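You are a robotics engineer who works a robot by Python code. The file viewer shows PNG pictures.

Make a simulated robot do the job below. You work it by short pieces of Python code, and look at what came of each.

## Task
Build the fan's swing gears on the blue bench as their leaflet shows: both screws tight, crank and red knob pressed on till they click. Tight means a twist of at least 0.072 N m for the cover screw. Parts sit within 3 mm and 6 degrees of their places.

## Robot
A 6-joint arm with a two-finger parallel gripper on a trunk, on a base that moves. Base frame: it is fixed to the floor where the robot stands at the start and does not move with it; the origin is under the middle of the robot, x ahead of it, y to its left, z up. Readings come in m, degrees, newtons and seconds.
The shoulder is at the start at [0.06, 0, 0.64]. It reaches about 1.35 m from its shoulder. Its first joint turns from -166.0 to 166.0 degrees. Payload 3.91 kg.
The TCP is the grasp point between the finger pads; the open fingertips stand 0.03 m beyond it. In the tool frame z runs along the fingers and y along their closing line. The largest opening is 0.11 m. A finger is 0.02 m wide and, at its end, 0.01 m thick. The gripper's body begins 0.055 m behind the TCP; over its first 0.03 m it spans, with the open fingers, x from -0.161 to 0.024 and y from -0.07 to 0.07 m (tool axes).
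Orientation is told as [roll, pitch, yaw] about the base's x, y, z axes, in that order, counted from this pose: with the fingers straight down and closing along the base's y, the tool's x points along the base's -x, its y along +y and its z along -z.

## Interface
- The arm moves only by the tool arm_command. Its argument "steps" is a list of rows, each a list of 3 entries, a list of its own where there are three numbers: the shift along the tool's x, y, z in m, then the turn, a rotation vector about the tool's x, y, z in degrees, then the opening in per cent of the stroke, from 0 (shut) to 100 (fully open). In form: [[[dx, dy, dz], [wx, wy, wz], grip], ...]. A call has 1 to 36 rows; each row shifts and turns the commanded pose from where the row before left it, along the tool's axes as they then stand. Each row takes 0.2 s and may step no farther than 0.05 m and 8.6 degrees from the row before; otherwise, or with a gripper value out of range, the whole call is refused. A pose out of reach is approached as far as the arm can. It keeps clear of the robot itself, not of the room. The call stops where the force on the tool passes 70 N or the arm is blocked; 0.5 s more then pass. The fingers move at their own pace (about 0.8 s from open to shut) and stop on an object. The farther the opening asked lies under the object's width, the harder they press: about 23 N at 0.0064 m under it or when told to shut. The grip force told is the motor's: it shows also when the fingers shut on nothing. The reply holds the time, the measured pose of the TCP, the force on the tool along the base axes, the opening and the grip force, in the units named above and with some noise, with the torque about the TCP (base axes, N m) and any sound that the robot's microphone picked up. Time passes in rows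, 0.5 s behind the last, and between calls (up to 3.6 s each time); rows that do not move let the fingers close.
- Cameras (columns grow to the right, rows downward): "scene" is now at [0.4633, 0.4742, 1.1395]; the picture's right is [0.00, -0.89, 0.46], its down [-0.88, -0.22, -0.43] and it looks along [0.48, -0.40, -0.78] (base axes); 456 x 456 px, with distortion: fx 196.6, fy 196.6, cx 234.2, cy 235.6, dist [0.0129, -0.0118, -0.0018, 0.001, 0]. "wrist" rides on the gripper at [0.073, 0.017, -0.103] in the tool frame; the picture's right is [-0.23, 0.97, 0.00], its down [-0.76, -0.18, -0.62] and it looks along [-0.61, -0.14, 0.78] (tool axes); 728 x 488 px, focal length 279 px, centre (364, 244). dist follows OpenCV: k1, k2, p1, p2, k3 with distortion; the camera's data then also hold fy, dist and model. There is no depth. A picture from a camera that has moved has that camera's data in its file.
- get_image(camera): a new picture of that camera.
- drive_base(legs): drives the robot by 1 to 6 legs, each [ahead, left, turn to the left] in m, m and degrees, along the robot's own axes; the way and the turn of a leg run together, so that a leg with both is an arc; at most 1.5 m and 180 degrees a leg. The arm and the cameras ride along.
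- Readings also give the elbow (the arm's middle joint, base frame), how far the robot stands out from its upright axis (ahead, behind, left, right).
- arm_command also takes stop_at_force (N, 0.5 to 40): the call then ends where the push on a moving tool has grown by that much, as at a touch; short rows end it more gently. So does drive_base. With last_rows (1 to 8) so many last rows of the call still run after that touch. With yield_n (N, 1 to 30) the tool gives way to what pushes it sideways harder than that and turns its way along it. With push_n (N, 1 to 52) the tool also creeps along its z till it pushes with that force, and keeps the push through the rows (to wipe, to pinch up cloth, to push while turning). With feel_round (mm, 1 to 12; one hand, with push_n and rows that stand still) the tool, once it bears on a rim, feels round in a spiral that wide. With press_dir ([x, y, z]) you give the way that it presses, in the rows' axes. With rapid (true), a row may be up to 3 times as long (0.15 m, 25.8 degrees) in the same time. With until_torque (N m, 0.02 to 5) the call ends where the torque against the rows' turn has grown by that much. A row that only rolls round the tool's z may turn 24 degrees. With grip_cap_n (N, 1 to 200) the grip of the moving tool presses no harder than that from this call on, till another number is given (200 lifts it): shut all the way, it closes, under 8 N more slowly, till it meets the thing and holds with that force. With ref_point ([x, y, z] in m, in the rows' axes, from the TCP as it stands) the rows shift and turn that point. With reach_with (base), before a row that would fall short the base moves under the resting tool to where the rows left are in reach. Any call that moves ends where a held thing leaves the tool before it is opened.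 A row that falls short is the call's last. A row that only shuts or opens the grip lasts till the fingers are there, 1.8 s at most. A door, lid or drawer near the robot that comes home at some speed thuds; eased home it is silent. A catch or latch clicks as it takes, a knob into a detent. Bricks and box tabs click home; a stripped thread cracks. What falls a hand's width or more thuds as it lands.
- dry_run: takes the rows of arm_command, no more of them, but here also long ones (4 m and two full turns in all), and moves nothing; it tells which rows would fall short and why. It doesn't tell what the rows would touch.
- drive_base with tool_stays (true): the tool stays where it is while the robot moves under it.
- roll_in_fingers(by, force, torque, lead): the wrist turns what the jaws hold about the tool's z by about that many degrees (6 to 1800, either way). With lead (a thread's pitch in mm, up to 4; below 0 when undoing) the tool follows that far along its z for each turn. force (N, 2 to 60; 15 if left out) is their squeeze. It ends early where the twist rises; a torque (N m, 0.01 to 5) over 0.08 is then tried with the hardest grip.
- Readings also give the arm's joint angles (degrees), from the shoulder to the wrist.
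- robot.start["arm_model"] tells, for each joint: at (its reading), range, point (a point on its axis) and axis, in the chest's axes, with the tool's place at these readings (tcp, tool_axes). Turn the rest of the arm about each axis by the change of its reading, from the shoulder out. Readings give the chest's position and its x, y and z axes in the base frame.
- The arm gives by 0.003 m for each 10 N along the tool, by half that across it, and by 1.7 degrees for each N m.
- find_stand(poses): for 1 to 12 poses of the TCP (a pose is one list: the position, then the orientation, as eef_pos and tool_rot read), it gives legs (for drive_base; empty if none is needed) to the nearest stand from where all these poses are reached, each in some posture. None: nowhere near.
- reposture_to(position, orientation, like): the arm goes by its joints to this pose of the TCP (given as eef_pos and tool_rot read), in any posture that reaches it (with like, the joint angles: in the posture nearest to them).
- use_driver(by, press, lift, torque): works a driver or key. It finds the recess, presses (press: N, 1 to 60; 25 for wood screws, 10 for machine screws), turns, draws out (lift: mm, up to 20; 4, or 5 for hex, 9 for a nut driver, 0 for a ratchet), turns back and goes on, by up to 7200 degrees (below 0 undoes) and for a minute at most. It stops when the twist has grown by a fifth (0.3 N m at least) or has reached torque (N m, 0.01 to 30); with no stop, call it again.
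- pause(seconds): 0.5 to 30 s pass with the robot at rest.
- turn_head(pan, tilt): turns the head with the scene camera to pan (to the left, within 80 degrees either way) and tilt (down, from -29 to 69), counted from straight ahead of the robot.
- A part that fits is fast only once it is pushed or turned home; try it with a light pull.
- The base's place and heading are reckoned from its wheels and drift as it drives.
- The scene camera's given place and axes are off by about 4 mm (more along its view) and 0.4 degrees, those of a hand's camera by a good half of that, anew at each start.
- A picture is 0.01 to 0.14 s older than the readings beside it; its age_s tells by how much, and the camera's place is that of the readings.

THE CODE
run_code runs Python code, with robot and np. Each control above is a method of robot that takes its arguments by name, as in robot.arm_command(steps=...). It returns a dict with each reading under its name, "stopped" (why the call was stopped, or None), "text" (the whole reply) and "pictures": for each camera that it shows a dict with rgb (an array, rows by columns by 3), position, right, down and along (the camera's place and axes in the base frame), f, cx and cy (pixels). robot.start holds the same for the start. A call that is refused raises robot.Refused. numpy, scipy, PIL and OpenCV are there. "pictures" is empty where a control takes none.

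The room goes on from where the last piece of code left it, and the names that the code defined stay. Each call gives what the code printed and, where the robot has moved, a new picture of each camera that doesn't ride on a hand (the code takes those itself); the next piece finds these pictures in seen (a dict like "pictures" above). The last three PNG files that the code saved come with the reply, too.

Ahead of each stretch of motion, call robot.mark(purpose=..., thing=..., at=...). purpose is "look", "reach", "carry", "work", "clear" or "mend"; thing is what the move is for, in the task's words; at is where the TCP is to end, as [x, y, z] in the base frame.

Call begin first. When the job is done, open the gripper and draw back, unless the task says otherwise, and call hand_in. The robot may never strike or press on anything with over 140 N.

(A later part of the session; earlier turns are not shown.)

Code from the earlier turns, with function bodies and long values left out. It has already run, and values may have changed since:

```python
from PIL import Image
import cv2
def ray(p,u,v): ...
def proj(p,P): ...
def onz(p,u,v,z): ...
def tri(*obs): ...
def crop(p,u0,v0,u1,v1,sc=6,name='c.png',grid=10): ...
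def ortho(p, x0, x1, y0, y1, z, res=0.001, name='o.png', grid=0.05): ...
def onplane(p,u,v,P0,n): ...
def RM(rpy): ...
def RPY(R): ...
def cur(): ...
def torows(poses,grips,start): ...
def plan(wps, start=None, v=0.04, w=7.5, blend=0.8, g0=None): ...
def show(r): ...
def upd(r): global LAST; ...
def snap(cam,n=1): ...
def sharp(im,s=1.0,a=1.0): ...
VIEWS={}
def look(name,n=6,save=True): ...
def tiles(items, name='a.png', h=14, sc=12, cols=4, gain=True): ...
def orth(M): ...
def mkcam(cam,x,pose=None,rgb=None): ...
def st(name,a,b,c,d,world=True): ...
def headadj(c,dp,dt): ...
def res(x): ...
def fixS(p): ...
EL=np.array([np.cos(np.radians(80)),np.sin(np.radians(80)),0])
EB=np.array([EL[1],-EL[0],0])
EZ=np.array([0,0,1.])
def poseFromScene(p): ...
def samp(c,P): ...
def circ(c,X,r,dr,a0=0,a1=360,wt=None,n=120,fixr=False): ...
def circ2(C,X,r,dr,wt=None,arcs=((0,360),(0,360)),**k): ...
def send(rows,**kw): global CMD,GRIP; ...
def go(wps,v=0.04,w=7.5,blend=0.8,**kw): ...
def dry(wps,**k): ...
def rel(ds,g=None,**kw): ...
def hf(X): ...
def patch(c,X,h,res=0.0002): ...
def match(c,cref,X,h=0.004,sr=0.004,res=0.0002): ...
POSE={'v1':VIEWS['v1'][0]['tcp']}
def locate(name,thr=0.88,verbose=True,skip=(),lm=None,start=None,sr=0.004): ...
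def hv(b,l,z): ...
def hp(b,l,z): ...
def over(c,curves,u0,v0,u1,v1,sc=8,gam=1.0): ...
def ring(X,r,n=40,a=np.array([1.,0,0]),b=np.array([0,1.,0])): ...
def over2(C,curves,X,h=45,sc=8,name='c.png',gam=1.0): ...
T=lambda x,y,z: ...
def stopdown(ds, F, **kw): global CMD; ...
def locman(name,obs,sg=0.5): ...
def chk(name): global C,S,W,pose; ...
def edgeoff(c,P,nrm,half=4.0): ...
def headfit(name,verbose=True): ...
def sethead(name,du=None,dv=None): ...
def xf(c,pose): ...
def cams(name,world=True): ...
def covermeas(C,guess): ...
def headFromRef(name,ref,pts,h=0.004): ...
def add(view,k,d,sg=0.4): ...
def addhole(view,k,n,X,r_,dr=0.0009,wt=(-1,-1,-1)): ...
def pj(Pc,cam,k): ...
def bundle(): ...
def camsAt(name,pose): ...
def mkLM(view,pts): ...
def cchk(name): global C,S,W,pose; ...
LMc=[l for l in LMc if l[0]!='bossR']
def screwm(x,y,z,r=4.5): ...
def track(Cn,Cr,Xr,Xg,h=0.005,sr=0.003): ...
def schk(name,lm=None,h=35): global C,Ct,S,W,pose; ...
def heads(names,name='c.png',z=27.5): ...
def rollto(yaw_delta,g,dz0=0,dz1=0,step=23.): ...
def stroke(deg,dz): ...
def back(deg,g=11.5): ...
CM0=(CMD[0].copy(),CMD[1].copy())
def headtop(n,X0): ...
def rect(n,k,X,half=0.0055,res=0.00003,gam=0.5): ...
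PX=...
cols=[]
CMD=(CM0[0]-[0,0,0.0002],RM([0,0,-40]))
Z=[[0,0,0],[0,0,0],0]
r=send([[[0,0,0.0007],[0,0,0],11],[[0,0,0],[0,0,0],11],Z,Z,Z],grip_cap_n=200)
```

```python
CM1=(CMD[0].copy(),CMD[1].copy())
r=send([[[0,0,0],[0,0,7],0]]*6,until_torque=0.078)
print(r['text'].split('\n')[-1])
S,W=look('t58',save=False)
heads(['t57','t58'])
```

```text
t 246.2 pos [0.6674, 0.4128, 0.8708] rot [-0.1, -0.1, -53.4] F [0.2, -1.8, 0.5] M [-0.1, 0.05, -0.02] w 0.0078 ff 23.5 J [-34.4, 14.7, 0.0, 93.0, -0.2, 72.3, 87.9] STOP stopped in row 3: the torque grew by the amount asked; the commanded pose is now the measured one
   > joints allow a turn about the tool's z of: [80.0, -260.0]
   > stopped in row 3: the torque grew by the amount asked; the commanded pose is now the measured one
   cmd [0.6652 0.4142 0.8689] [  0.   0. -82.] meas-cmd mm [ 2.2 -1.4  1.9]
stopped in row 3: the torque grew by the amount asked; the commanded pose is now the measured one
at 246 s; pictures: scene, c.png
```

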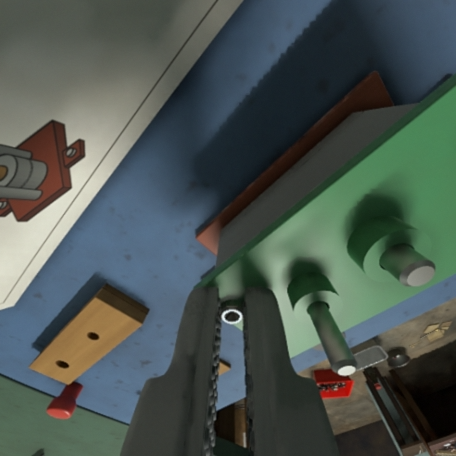

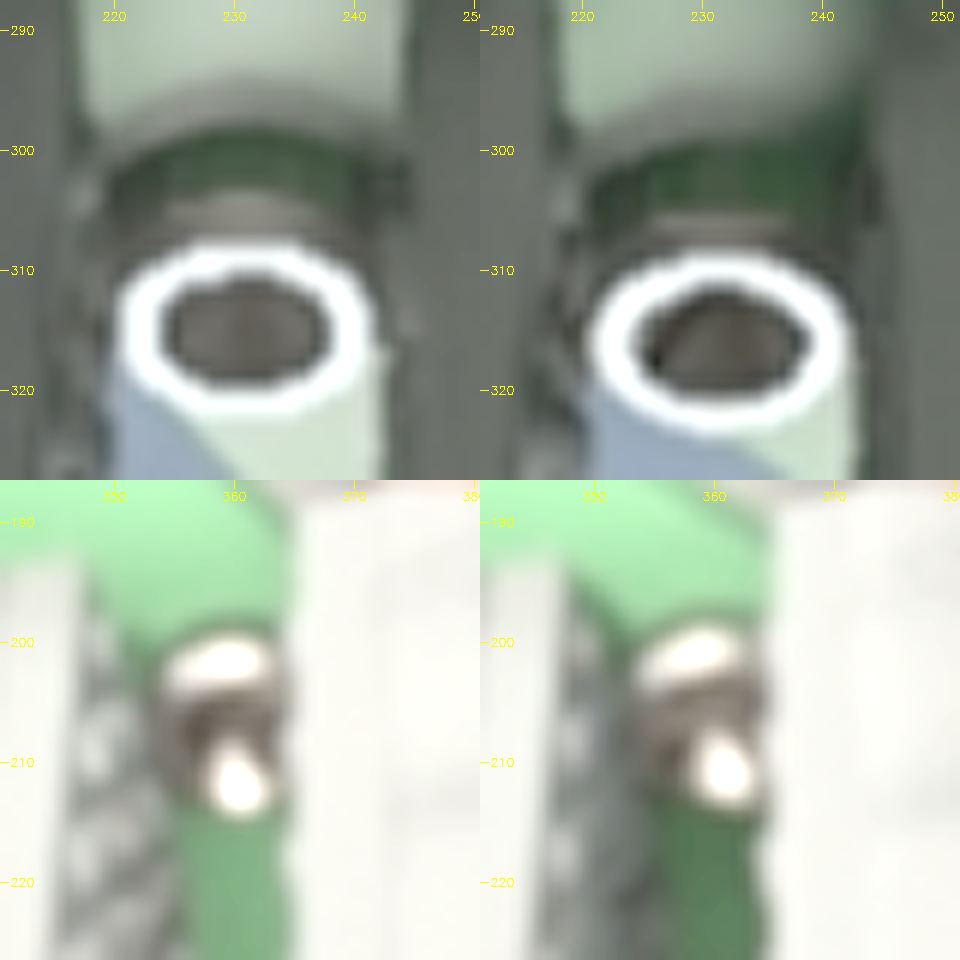

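```python
r=send([[[0,0,0.0004],[0,0,0],0],Z,Z])
r=send([[[0,0,0],[0,0,10],0]]*4,until_torque=0.115)
print(r['text'].split('\n')[-1])
S,W=look('t59',save=False)
heads(['t57','t58','t59'])
```

```text
t 246.8 pos [0.6655, 0.4141, 0.8699] rot [-0.1, 0.0, -53.3] F [-0.1, -1.8, 1.6] M [-0.04, -0.01, -0.01] w 0.0078 ff 22.5 J [-34.3, 14.7, 0.0, 93.0, -0.2, 72.2, 87.8] STOP None
   > mean force: [-0.16, -1.81, 1.58]
   > joints allow a turn about the tool's z of: [80.0, -260.0]
   cmd [0.6674 0.4128 0.8704] [ -0.1  -0.1 -53.4] meas-cmd mm [-1.9  1.3 -0.5]
t 248.8 pos [0.666, 0.4133, 0.8712] rot [-0.3, -0.2, -93.7] F [-4.9, 1.0, 2.8] M [0.02, 0.1, 0.09] w 0.0078 ff 22.8 J [-34.3, 14.7, 0.0, 93.0, 0.1, 72.4, 127.9] STOP None
   > joints allow a turn about the tool's z of: [40.0, -300.0]
   cmd [0.6674 0.4128 0.8704] [ -0.01  -0.14 -93.4 ] meas-cmd mm [-1.4  0.5  0.8]
head pan, tilt: [0.0, 28.0]
at 249 s; pictures: scene, c.png
```

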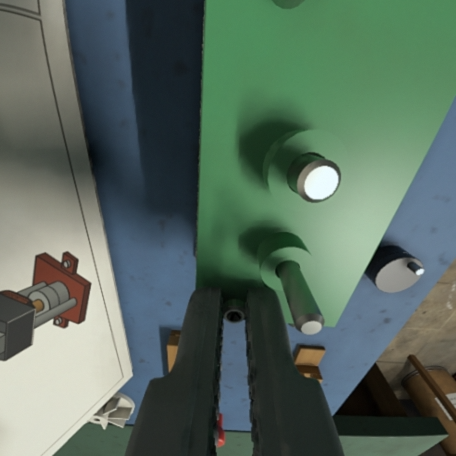

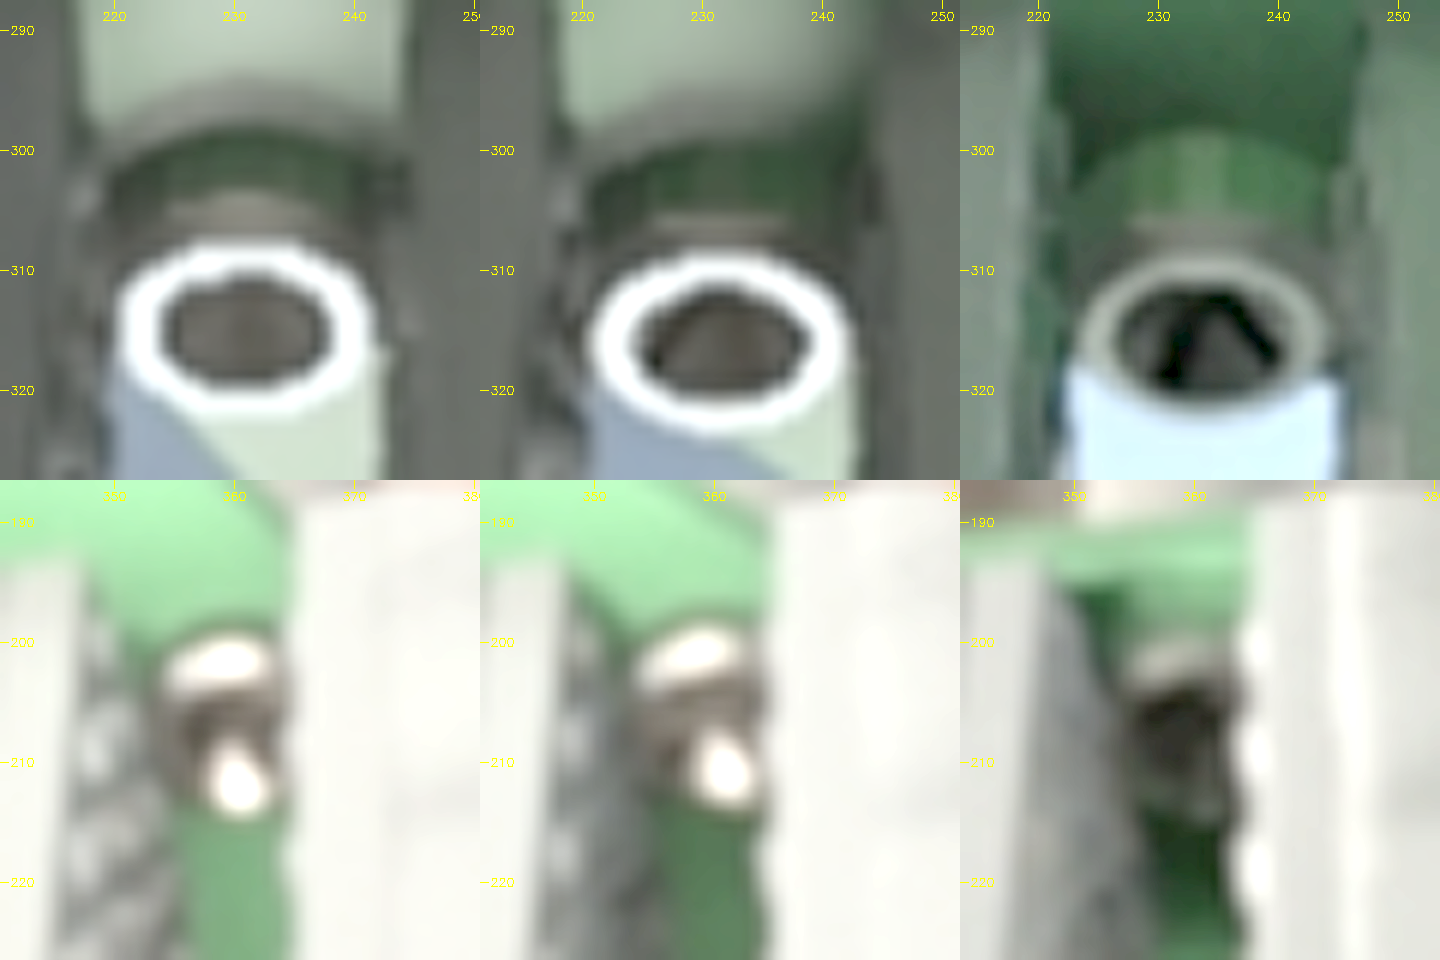

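```python
for i in range(4):
    r=upd(robot.pause(seconds=0.5))
```

```text
t 249.3 pos [0.666, 0.4133, 0.8712] rot [-0.4, -0.1, -93.7] F [-4.2, 0.9, 2.7] M [0.05, 0.1, -0.01] w 0.0078 ff 22.9 J [-34.3, 14.7, 0.0, 93.0, 0.1, 72.5, 128.0] STOP None
   > mean force: [-4.11, 0.51, 2.0]
t 249.8 pos [0.666, 0.4133, 0.8712] rot [-0.4, -0.1, -93.7] F [-3.6, 1.9, 2.1] M [0.06, 0.02, -0.03] w 0.0078 ff 23.4 J [-34.3, 14.7, 0.0, 93.0, 0.2, 72.5, 128.1] STOP None
   > mean force: [-4.09, 0.72, 1.82]
t 250.3 pos [0.666, 0.4133, 0.8712] rot [-0.5, 0.0, -93.9] F [-4.1, 0.7, 1.0] M [0.02, 0.05, 0.01] w 0.0078 ff 23.1 J [-34.3, 14.7, 0.0, 93.0, 0.2, 72.5, 128.1] STOP None
   > mean force: [-4.56, 0.76, 2.12]
t 250.8 pos [0.666, 0.4133, 0.8712] rot [-0.5, 0.0, -93.9] F [-3.8, 1.4, 2.7] M [0.05, 0.03, -0.03] w 0.0078 ff 23.3 J [-34.3, 14.7, 0.0, 93.0, 0.2, 72.5, 128.1] STOP None
   > mean force: [-3.92, 1.05, 1.9]
at 251 s; pictures: scene
```

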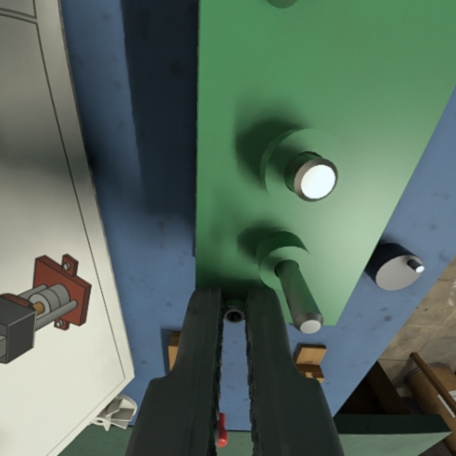

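```python
pose=locate('t59',lm=LMc,thr=0.8)
X,e=st('t59',234.2,315.3,360,207.6,world=False);print((X*1e3).round(2),e)
robot.mark(purpose="work",thing="left cover screw",at=[0.6658,0.4136,0.8746])
R=CMD[1];t=lambda d:[float(x) for x in R.T@(np.array(d)*1e-3)]
O=[0,0,0]
r=send([[O,O,11.5],[t([-0.8,0.4,3.5]),O,11.5],[t([-0.5,0.3,3.3]),O,11.5],[O,O,11.5],[O,O,0],[O,O,0]])
S,W=look('t60');pose=locate('t60',lm=LMc,thr=0.8)
```

```text
t59 n [1, 6] med px 0.19 bad [('pLF', 1, 1.2)] corr [-0.21 -0.67 -0.15  0.05 -0.04  0.93]
  tcp in housing frame [10.56 51.23 71.05] rpy [ -0.27  -0.15 -92.77]
[ 0.99 -0.17 26.54] [0.04, 0.04]
t 253.2 pos [0.6642, 0.4145, 0.8772] rot [0.1, -0.3, -93.4] F [-0.1, 0.2, -0.7] M [-0.01, 0.0, 0.01] w 0.0002 ff 18.6 J [-34.5, 14.5, 0.0, 92.6, -0.2, 72.9, 128.0] STOP None
   > mean force: [0.19, 0.16, 0.17]
   > joints allow a turn about the tool's z of: [40.0, -300.0]
   cmd [0.6661 0.4135 0.8772] [ -0.01  -0.14 -93.4 ] meas-cmd mm [-1.9  1.  -0. ]
t60 n [1, 5] med px 0.26 bad [('pin', 0, 1.2)] corr [ 0.31 -0.9  -0.11  0.08 -0.04  0.09]
  tcp in housing frame [ 9.13 51.97 77.09] rpy [  0.14  -0.22 -93.31]
at 253 s; pictures: scene, a.png, b.png
```

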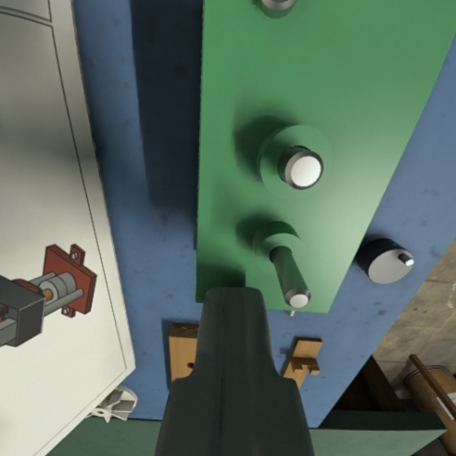

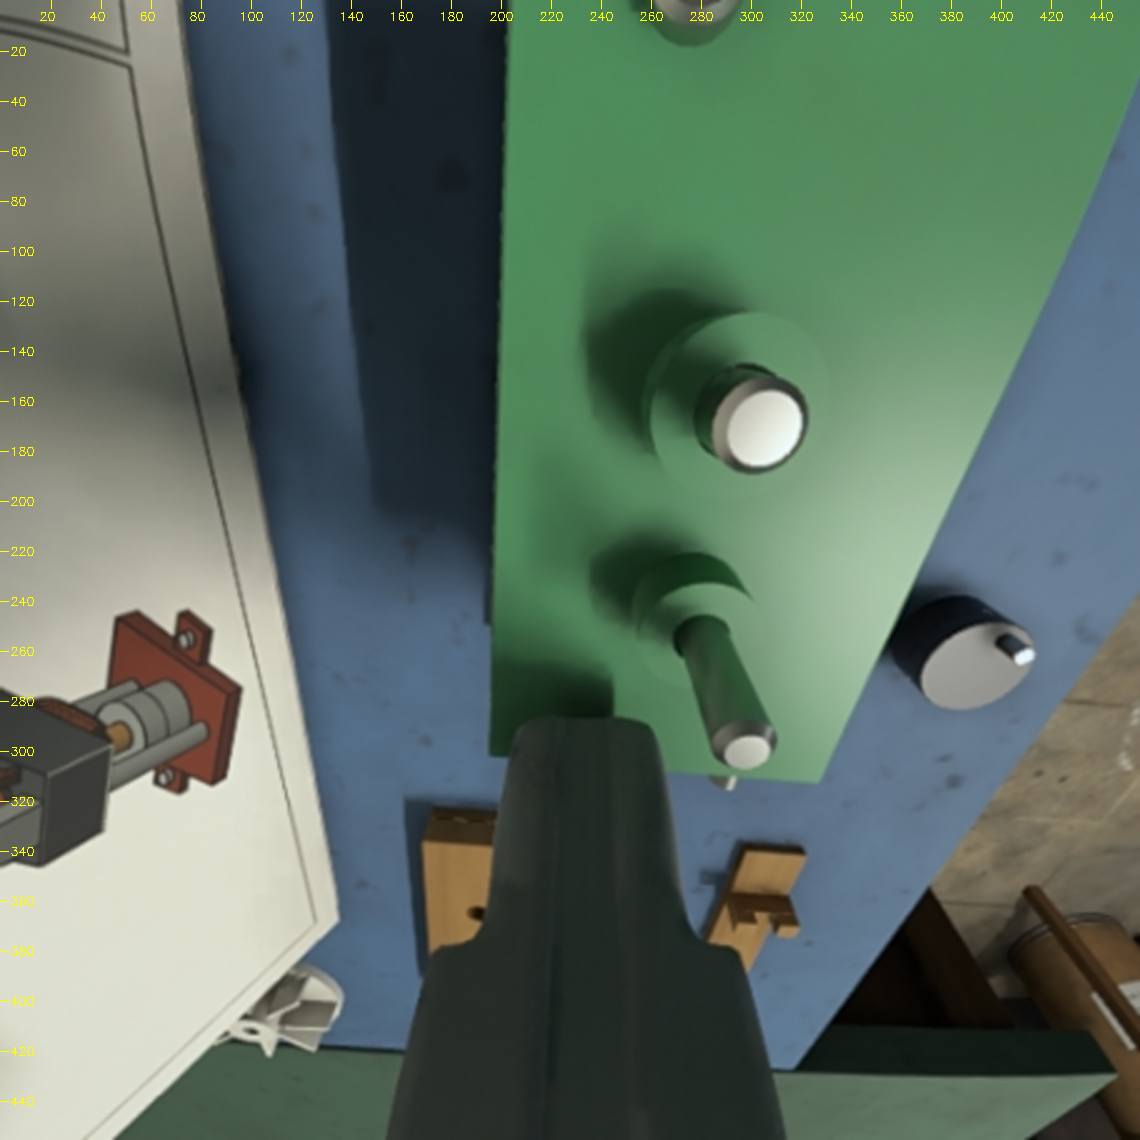

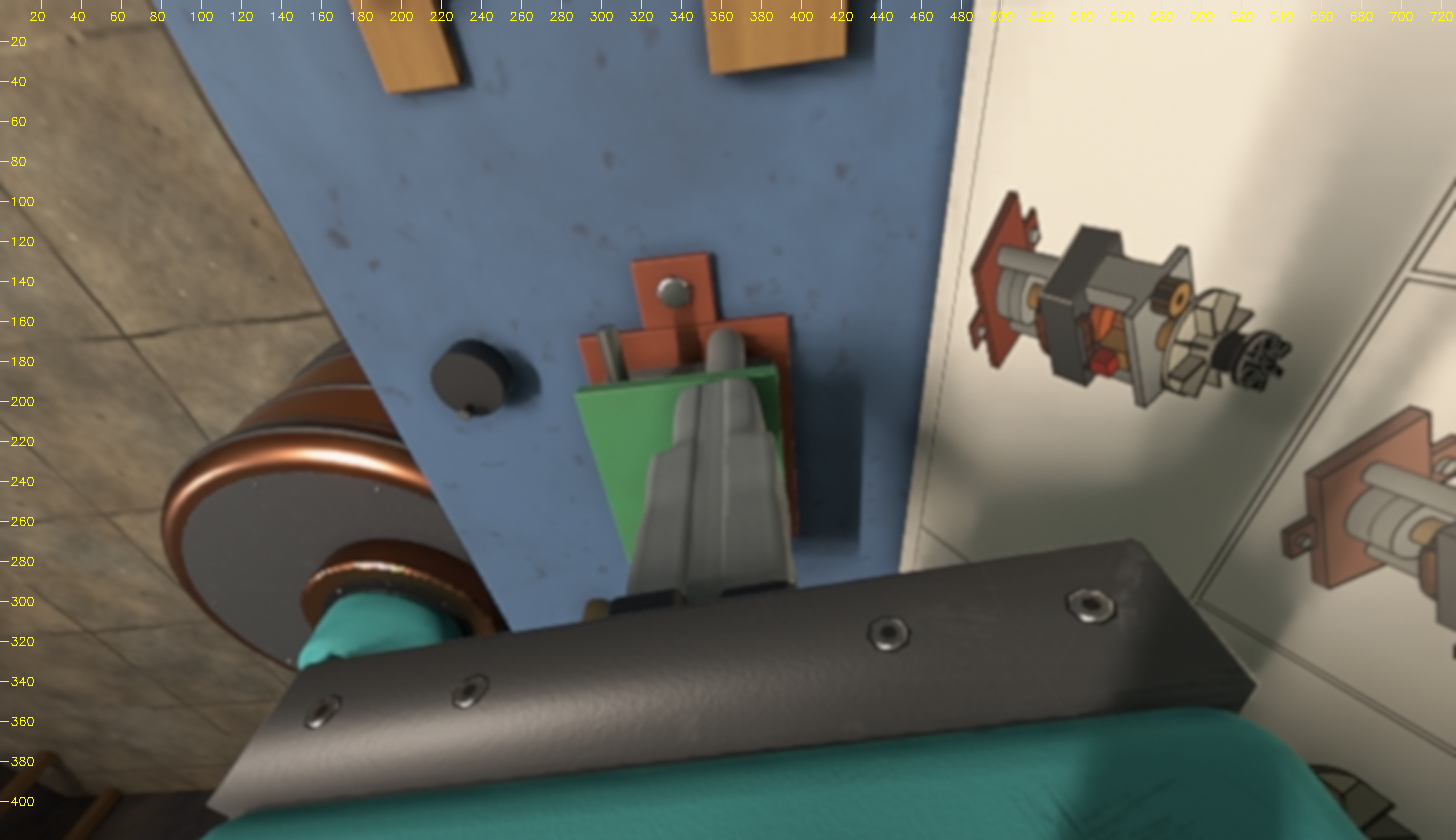

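```python
r=rel([[0,0,-2],[0,0,-2],[0,0,-2],[0,0,-2],[0,0,-1],[0,0,0],[0,0,0]])
S,W=look('t61',save=False);pose=locate('t61',lm=LMc,thr=0.8)
```

```text
t 254.7 pos [0.6641, 0.4138, 0.8748] rot [0.1, -0.1, -93.4] F [-0.2, -0.3, 12.3] M [-0.01, -0.05, -0.01] w 0.0002 ff 18.2 J [-34.5, 14.5, 0.0, 92.9, -0.2, 72.5, 127.9] STOP None
   > mean force: [-0.47, 0.55, 13.19]
   > joints allow a turn about the tool's z of: [40.0, -300.0]
   cmd [0.6661 0.4135 0.8682] [ -0.01  -0.14 -93.4 ] meas-cmd mm [-2.   0.3  6.6]
t61 n [1, 5] med px 0.24 bad [('pin', 0, 1.3)] corr [ 0.12 -0.54 -0.18  0.07 -0.08 -0.01]
  tcp in housing frame [ 8.9  51.58 74.62] rpy [  0.18  -0.02 -93.41]
at 255 s; pictures: scene
```

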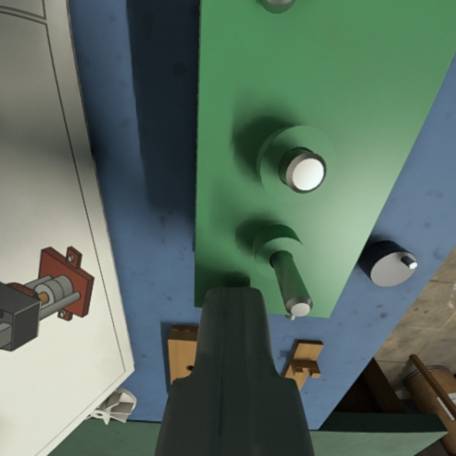

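```python
CM2=(CMD[0].copy(),CMD[1].copy())
r=send([[[0,0,0.002],O,0],[[0,0,0.002],[0,0,1],0]]+[[O,[0,0,3.5],0]]*5,until_torque=0.11)
print(r['text'].split('\n')[-1])
```

```text
t 257.7 pos [0.6642, 0.4139, 0.8747] rot [0.4, 0.1, -111.7] F [0.5, -1.3, 24.8] M [-0.03, -0.03, 0.06] w 0.0002 ff 18.1 J [-34.5, 14.6, 0.0, 92.9, -0.3, 72.1, 146.3] STOP None
   > joints allow a turn about the tool's z of: [20.0, -310.0]
   cmd [0.6661 0.4135 0.8642] [   0.03   -0.14 -111.9 ] meas-cmd mm [-1.9  0.4 10.5]
head pan, tilt: [0.0, 28.0]
at 258 s; pictures: scene
```

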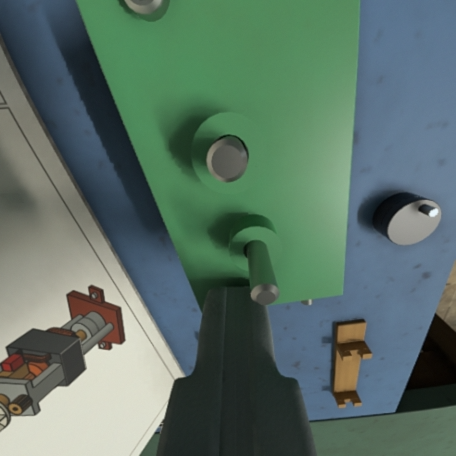

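```python
r=send([[[0,0,0.003],O,0],[[0,0,0.003],O,0],[[0,0,0.002],O,0]])
CM2=(CMD[0].copy(),CMD[1].copy())
if not r['stopped']:
    r=send([[O,[0,0,3],0]]*4,until_torque=0.105)
    print(r['text'].split('\n')[-1])
```

```text
t 258.5 pos [0.6641, 0.4137, 0.8746] rot [0.4, 0.4, -112.0] F [-3.5, -0.1, 41.5] M [0.02, 0.06, 0.0] w 0.0002 ff 18.0 J [-34.4, 14.6, 0.0, 93.0, -0.1, 71.9, 146.3] STOP None
   > joints allow a turn about the tool's z of: [20.0, -310.0]
   cmd [0.6661 0.4135 0.8562] [   0.03   -0.14 -111.9 ] meas-cmd mm [-2.   0.2 18.4]
t 259.5 pos [0.6653, 0.4136, 0.8746] rot [0.3, 0.2, -115.5] F [0.8, 0.5, 4.3] M [-0.01, -0.01, -0.02] w 0.0002 ff 18.0 J [-34.5, 14.4, 0.0, 92.9, -0.2, 72.1, 150.0] STOP stopped in row 3: the torque grew by the amount asked; the commanded pose is now the measured one
   > joints allow a turn about the tool's z of: [20.0, -320.0]
   > stopped in row 3: the torque grew by the amount asked; the commanded pose is now the measured one
   cmd [0.6661 0.4135 0.8562] [   0.06   -0.13 -123.9 ] meas-cmd mm [-0.8  0.1 18.4]
stopped in row 3: the torque grew by the amount asked; the commanded pose is now the measured one
at 260 s; pictures: scene
```

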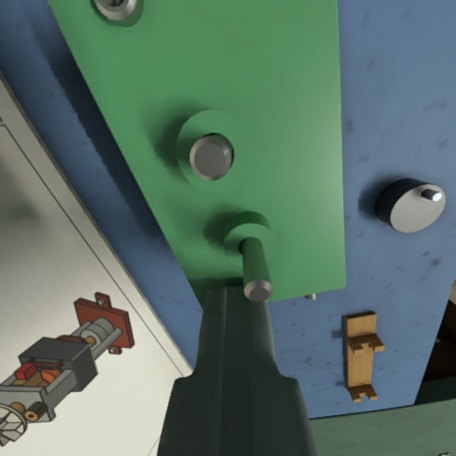

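```python
r=send([[[0,0,0.006],O,0],[[0,0,0.006],[0,0,1],0],[[0,0,0.006],[0,0,1.5],0],[O,[0,0,3],0],[O,[0,0,3],0]])
print([l for l in r['text'].split('\n') if 'sound' in l or 'heard' in l])
if not r['stopped']:
    YM100=[0,0,-100]
    tgt=hp(10.1,-32.5,79)+np.array([0.0003,0.0002,-0.001])
    robot.mark(purpose="reach",thing="right cover screw",at=[float(x) for x in tgt])
    p=CMD[0].copy()
    r=go([([p[0],p[1],0.882],None,0),(hp(14,48,108),[0,0,-118],0),(hp(14,-28,106),YM100,0),(tgt+[0,0,0.008],YM100,0),(tgt,YM100,0)],v=0.022,blend=0.6)
    S,W=look('u1');pose=locate('u1',lm=LMc,thr=0.8)
```

```text
t 261.1 pos [0.665, 0.4134, 0.8744] rot [0.7, 0.8, -123.5] F [2.7, 2.3, 44.1] M [0.12, -0.05, 0.11] w 0.0002 ff 18.2 J [-34.5, 14.5, 0.0, 93.1, -0.3, 71.3, 158.1] STOP None
   > joints allow a turn about the tool's z of: [10.0, -330.0]
   cmd [0.6654 0.4136 0.8566] [   0.27    0.24 -124.  ] meas-cmd mm [-0.4 -0.2 17.8]
[]
t 263.4 pos [0.6511, 0.3314, 0.8777] rot [-0.3, 0.2, -99.8] F [-0.8, 0.4, 0.7] M [0.01, 0.03, -0.03] w 0.0002 ff 18.0 J [-29.2, 9.3, 0.0, 99.4, 0.4, 71.2, 128.9] STOP None
   > joints allow a turn about the tool's z of: [40.0, -300.0]
   cmd [0.6511 0.3304 0.878 ] [   0.    0. -100.] meas-cmd mm [ 0.   1.  -0.3]
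u1 n [6, 2] med px 0.47 bad [('pRB', 0, 1.5)] corr [0.42 0.29 0.16 0.05 0.14 0.02]
  tcp in housing frame [ 10.56 -30.95  77.86] rpy [ -0.45   0.22 -99.78]
at 263 s; pictures: scene, a.png, b.png
```

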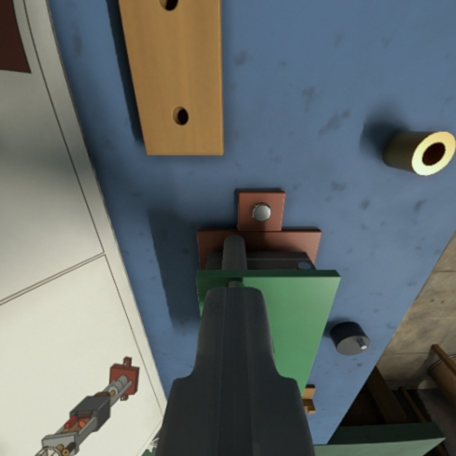

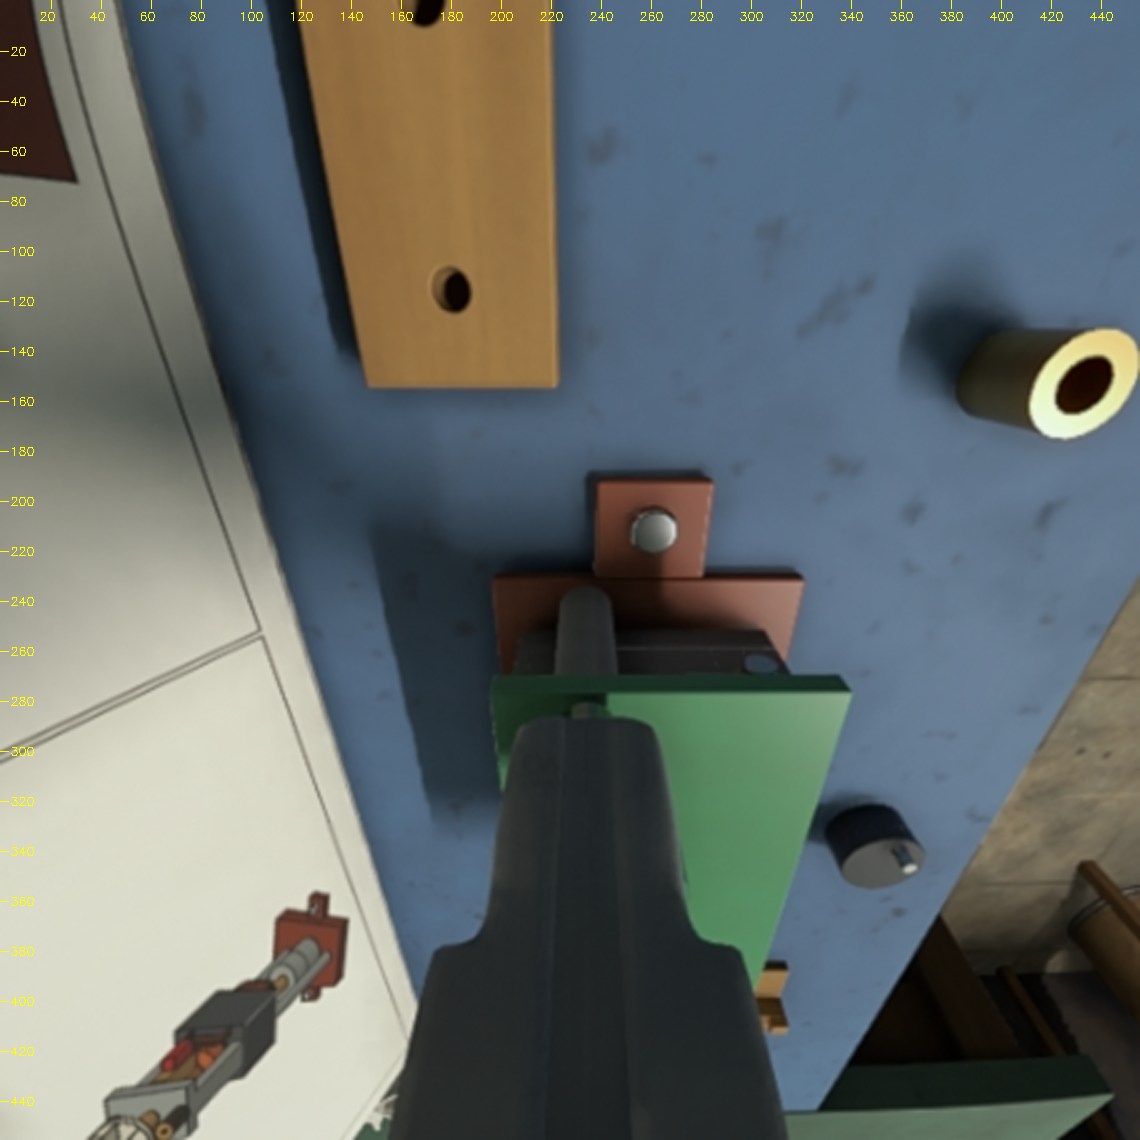

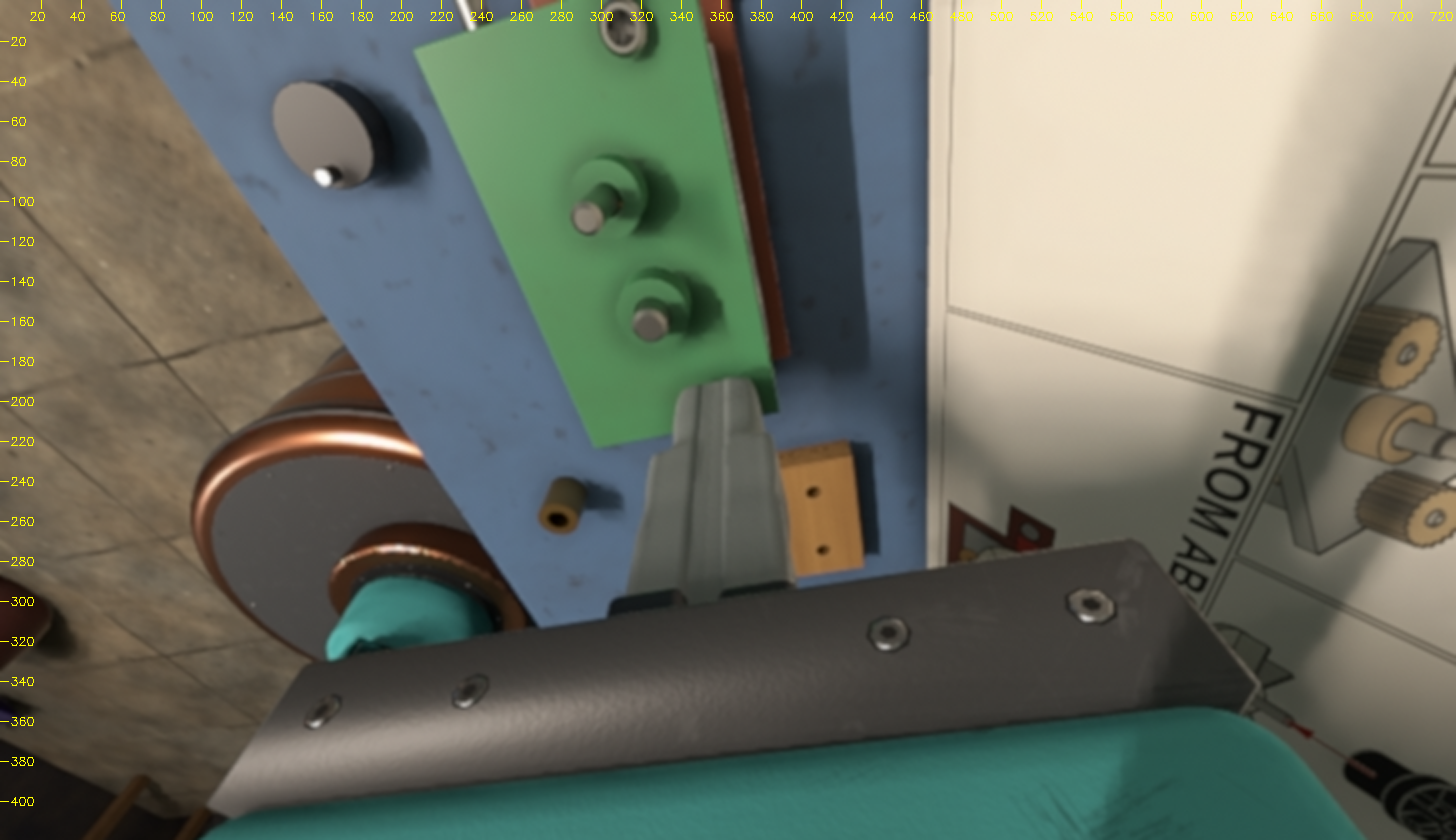

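```python
robot.mark(purpose="work",thing="right cover screw",at=[float(x) for x in hp(10.1,-32.5,74.6)])
R=CMD[1];t=lambda d:[float(x) for x in R.T@(np.array(d)*1e-3)]
rows=[[t(hv(-0.2,-1.0,-2.5)),O,0],[t(hv(0,0,-4)),O,0],[t(hv(0,0,-5)),O,0],[t(hv(0,0,-5)),[0,0,1],0],[t(hv(0,0,-4)),[0,0,2],0]]+[[O,[0,0,4],0]]*5
r=send(rows)
print(r['text'][-250:])
```

```text
t 265.8 pos [0.6499, 0.3317, 0.8751] rot [0.2, 0.5, -122.4] F [-1.4, 3.3, 41.3] M [0.1, 0.04, 0.1] w 0.0002 ff 17.7 J [-29.2, 9.4, 0.0, 99.8, 0.1, 70.2, 151.6] STOP None
   > joints allow a turn about the tool's z of: [20.0, -320.0]
   cmd [0.6507 0.3295 0.8575] [   0.    0. -123.] meas-cmd mm [-0.8  2.2 17.6]
0.0, -320.0]
robot x, y, heading: [-0.0004, 0.0016, -0.1]
stands out: [0.729, 0.305, 0.407, 0.305]
chest position: [0.0604, 0.0002, 0.64]
chest axes: [[1.0, 0.0002, -0.0009], [-0.0002, 1.0, -0.0004], [0.0009, 0.0004, 1.0]]
head pan, tilt: [0.0, 28.0]
at 266 s; pictures: scene
```

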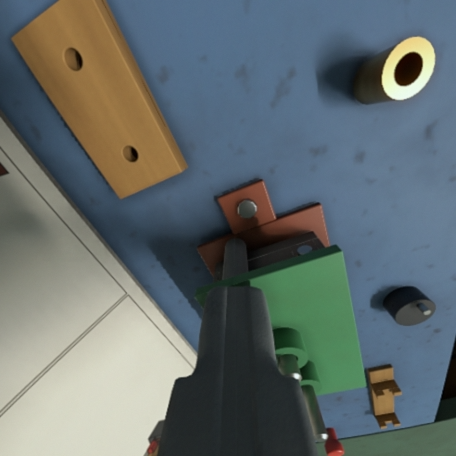

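```python
print(list(POSE.keys()))
Xk=np.array([0.696,0.617,0.815])
for n,(S_,W_) in VIEWS.items():
    Cc=cams(n)
    for k,c in enumerate(Cc):
        d=(Xk-c['position'])
        if d@c['along']>0.02:
            uv=proj(c,Xk);h,w=c['rgb'].shape[:2]
            if 10<uv[0]<w-10 and 10<uv[1]<h-10 and np.linalg.norm(d)<0.22: print(n,k,uv.round(0),np.linalg.norm(d).round(3))
C=camsAt('t54',POSE['t54'])
X,e,rr,q=circ2(C,hp(-79,51,12),0.0115,0.002);print(hf(X).round(2),e,rr,q)
Xcr=X
over2(C,[ring(X,np.mean(rr)*1e-3),ring(np.array([X[0],X[1],0.8005]),np.mean(rr)*1e-3)],X-[0,0,0.005],h=50,sc=7,gam=0.6)
```

```text
['v1', 'g5', 'g6', 'g7', 'g8', 'y2', 'y3', 'y4', 'y5', 'w5', 'w6', 'w7', 'w8', 'w9', 'c1', 'c3', 'c4', 'v0', 'c5', 'c6', 'c7', 'c8', 'c9', 'c10', 's3', 's4', 's5', 's6', 's11', 's12', 't2', 't3', 't4', 't50', 't51', 't52', 't54', 't55', 't59', 't60', 't61', 'u1']
g1 0 [165. 143.] 0.113
g1b 0 [165. 143.] 0.113
g2 0 [157. 139.] 0.08
g2 1 [414. 246.] 0.202
g3 0 [154. 141.] 0.082
g3 1 [415. 244.] 0.203
g4 0 [175. 139.] 0.105
w1 0 [401. 253.] 0.097
w1 1 [271. 238.] 0.188
w2 0 [444. 275.] 0.088
w2 1 [263. 256.] 0.178
w3 0 [445. 274.] 0.088
w3 1 [263. 257.] 0.178
w4 0 [418. 259.] 0.092
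w4 1 [269. 248.] 0.184
[-77.44  50.85  11.86] [0.14, 0.14] [np.float64(11.73), np.float64(11.81)] [119, 120]
at 266 s; pictures: c.png
```

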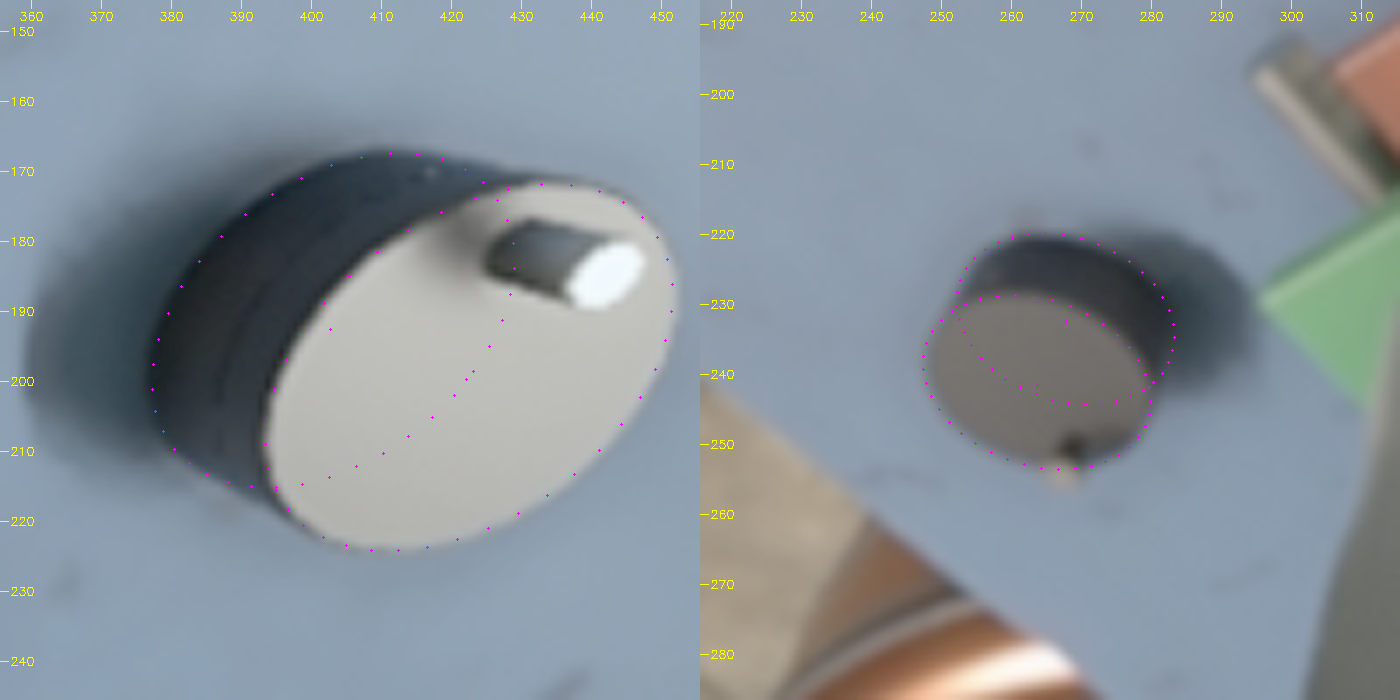

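```python
Xp,e=tri((C[0],441.7,184.6),(C[1],266.6,254.2));print('pin',hf(Xp).round(2),e)
d=hf(Xp)-hf(Xcr);print(d, np.degrees(np.arctan2(d[1],d[0])))
# leaflet top view, rectified on its plane (bottom edge b=63, leaning 30 deg back)
up=EB*np.sin(np.radians(30))+EZ*np.cos(np.radians(30))
def leaf(c,l0,l1,s0,s1,res=0.15):
    ls=np.arange(l0,l1,-res);ss=np.arange(s1,s0,-res);A,B=np.meshgrid(ls,ss)
    P=hp(63,0,0)+A.ravel()[:,None]*EL*1e-3+B.ravel()[:,None]*up*1e-3
    uv=proj(c,P).reshape(-1,2)
    return cv2.remap(c['rgb'],uv[:,0].reshape(A.shape).astype('f4'),uv[:,1].reshape(A.shape).astype('f4'),cv2.INTER_CUBIC)
Xl=hp(63,-560,0)+up*0.05
for n in VIEWS:
    for k,c in enumerate(cams(n)):
        dd=Xl-c['position']
        if dd@c['along']>0.02:
            uv=proj(c,Xl);h,w=c['rgb'].shape[:2]
            if 10<uv[0]<w-10 and 10<uv[1]<h-10 and np.linalg.norm(dd)<0.5: print(n,k,uv.round(0),np.linalg.norm(dd).round(3))
Image.fromarray(np.vstack([leaf(cams('v0')[1],-480,-660,0,90),leaf(cams('v0')[1],-290,-470,0,90)])).save('a.png')
Cg=cams('g2');X,e,rr,q=circ2(Cg,np.array([0.696,0.617,0.822]),0.0105,0.003,wt=(1,-0.5,-0.5));print(X,hf(X),e,rr,q)
Cw=cams('w1')
over2(Cg,[],Xk,h=55,sc=6,name='b.png',gam=0.8);over2(Cw,[],Xk,h=55,sc=6,name='c.png',gam=0.8)
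```

```text
pin [-80.03  43.42  17.34] [0.01, 0.01]
[-2.593  -7.4319  5.4832] -109.2337905429306
v0 1 [324. 257.] 0.398
c1 1 [444. 359.] 0.256
c2 1 [455. 398.] 0.248
c3 1 [445. 361.] 0.259
[0.7008 0.6144 0.8225] [ 10.0202 256.0614  22.484 ] [4.16, 4.16] [np.float64(9.49), np.float64(18.78)] [120, 44]
at 266 s; pictures: a.png, b.png, c.png
```

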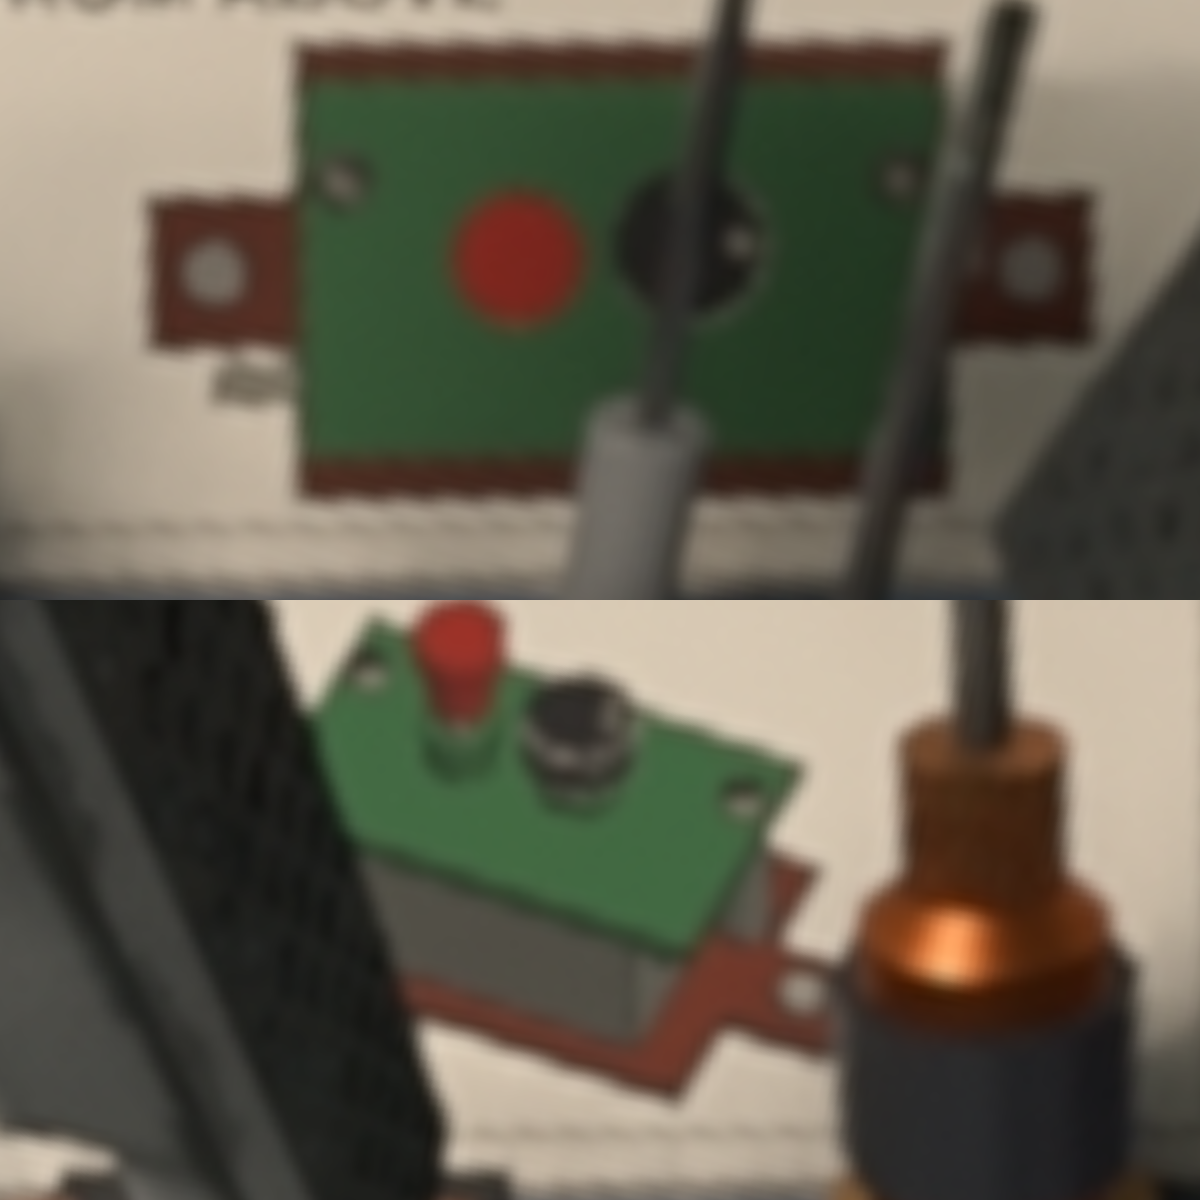

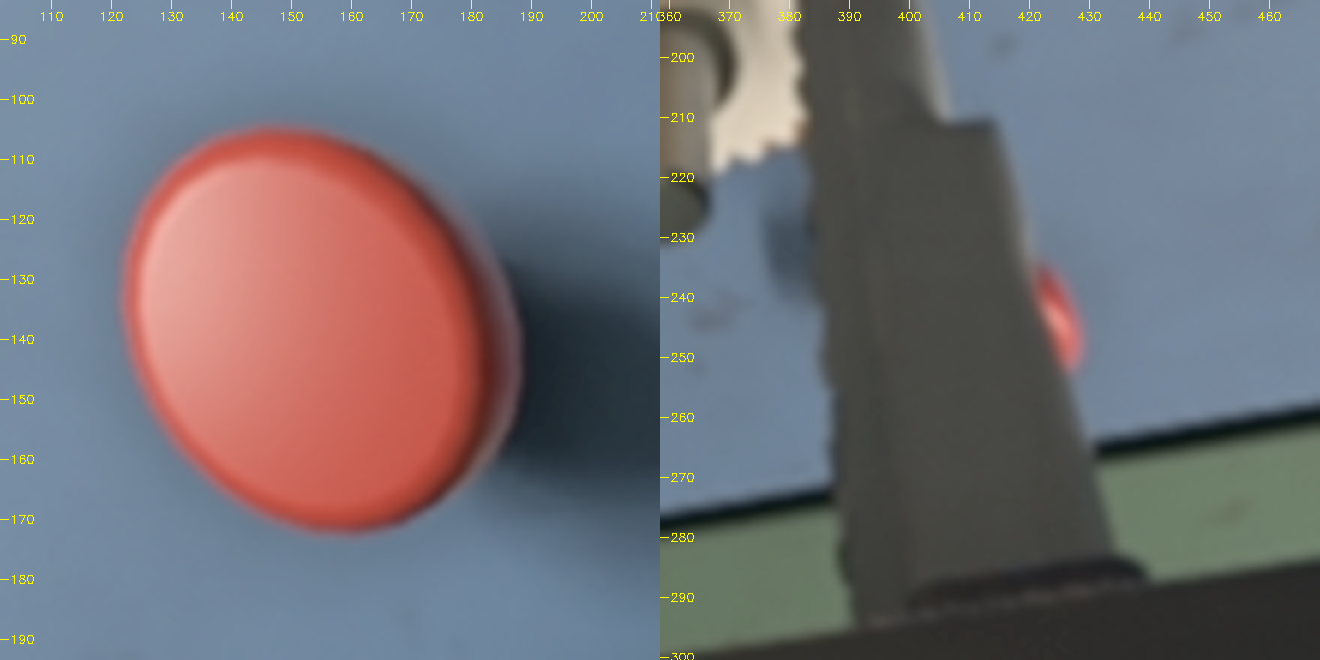

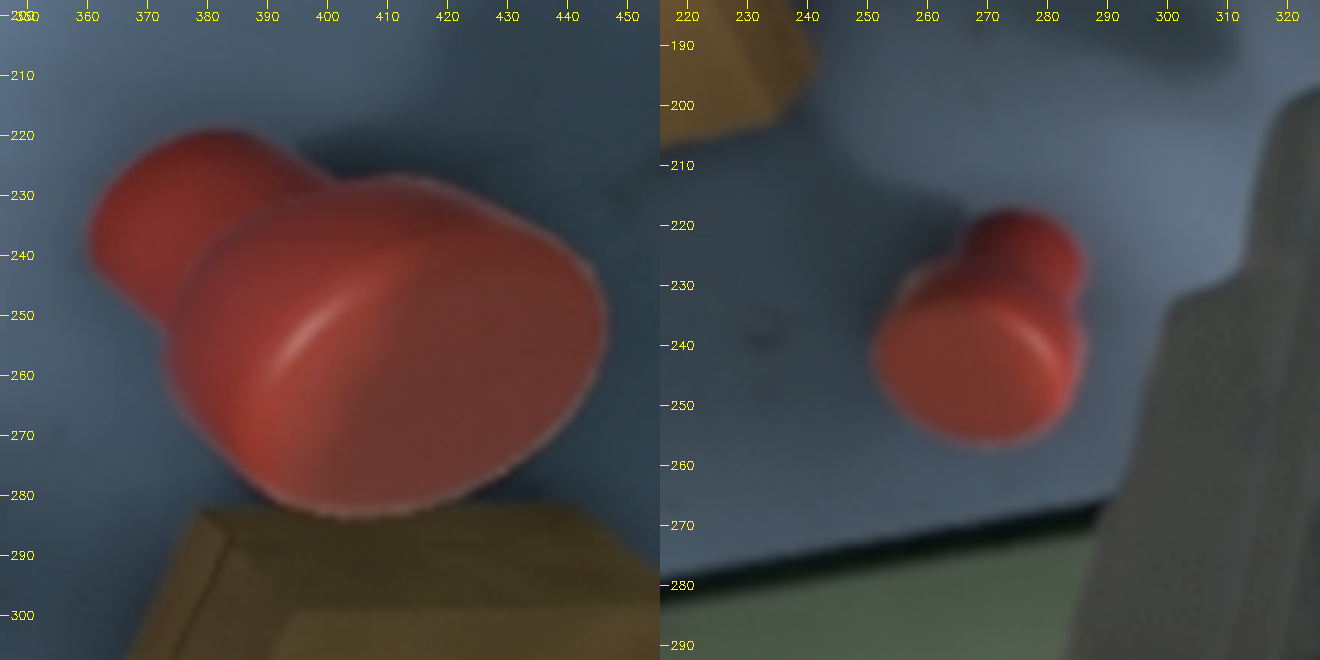

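```python
YC=[0,0,-119]
g=hp(-77.5,50.85,32)
robot.mark(purpose="reach",thing="crank",at=[float(x) for x in g])
p=CMD[0].copy()
r=go([([p[0],p[1],0.884],None,0),(hp(-2,-30,106),[0,0,-122],20),(hp(-62,36,104),YC,33),(hp(-78,50.85,80),YC,33),(g+[0,0,0.013],YC,33)],v=0.024,blend=0.7)
S,W=look('k1');Ct=cams('k1',False);Cw=cams('k1')
X,e,rr,q=circ2(Cw,hp(-77.5,50.85,12),0.0118,0.002);print(hf(X).round(2),e,rr,q)
p,R=VIEWS['k1'][0]['tcp'];print('in tool',(R.T@(X-p)*1e3).round(2),'world off',((X-p)*1e3).round(2))
over2(Cw,[ring(X,np.mean(rr)*1e-3)],X,h=45,sc=7,gam=0.6)
```

```text
t 268.2 pos [0.5786, 0.4263, 0.8451] rot [0.0, 0.2, -118.6] F [0.1, 0.6, 0.1] M [0.0, 0.01, -0.02] w 0.0359 ff 0.1 J [-39.4, 9.5, 0.0, 102.8, 0.2, 67.4, 157.9] STOP None
   > joints allow a turn about the tool's z of: [10.0, -330.0]
   cmd [0.579  0.4275 0.845 ] [   0.    0. -119.] meas-cmd mm [-0.4 -1.2  0.1]
[-78.78  54.83  11.58] [1.53, 1.53] [np.float64(11.23), np.float64(9.31)] [65, 100]
in tool [ 4.53 -2.72 33.54] world off [ -0.16   5.38 -33.52]
at 268 s; pictures: scene, a.png, b.png, c.png
```

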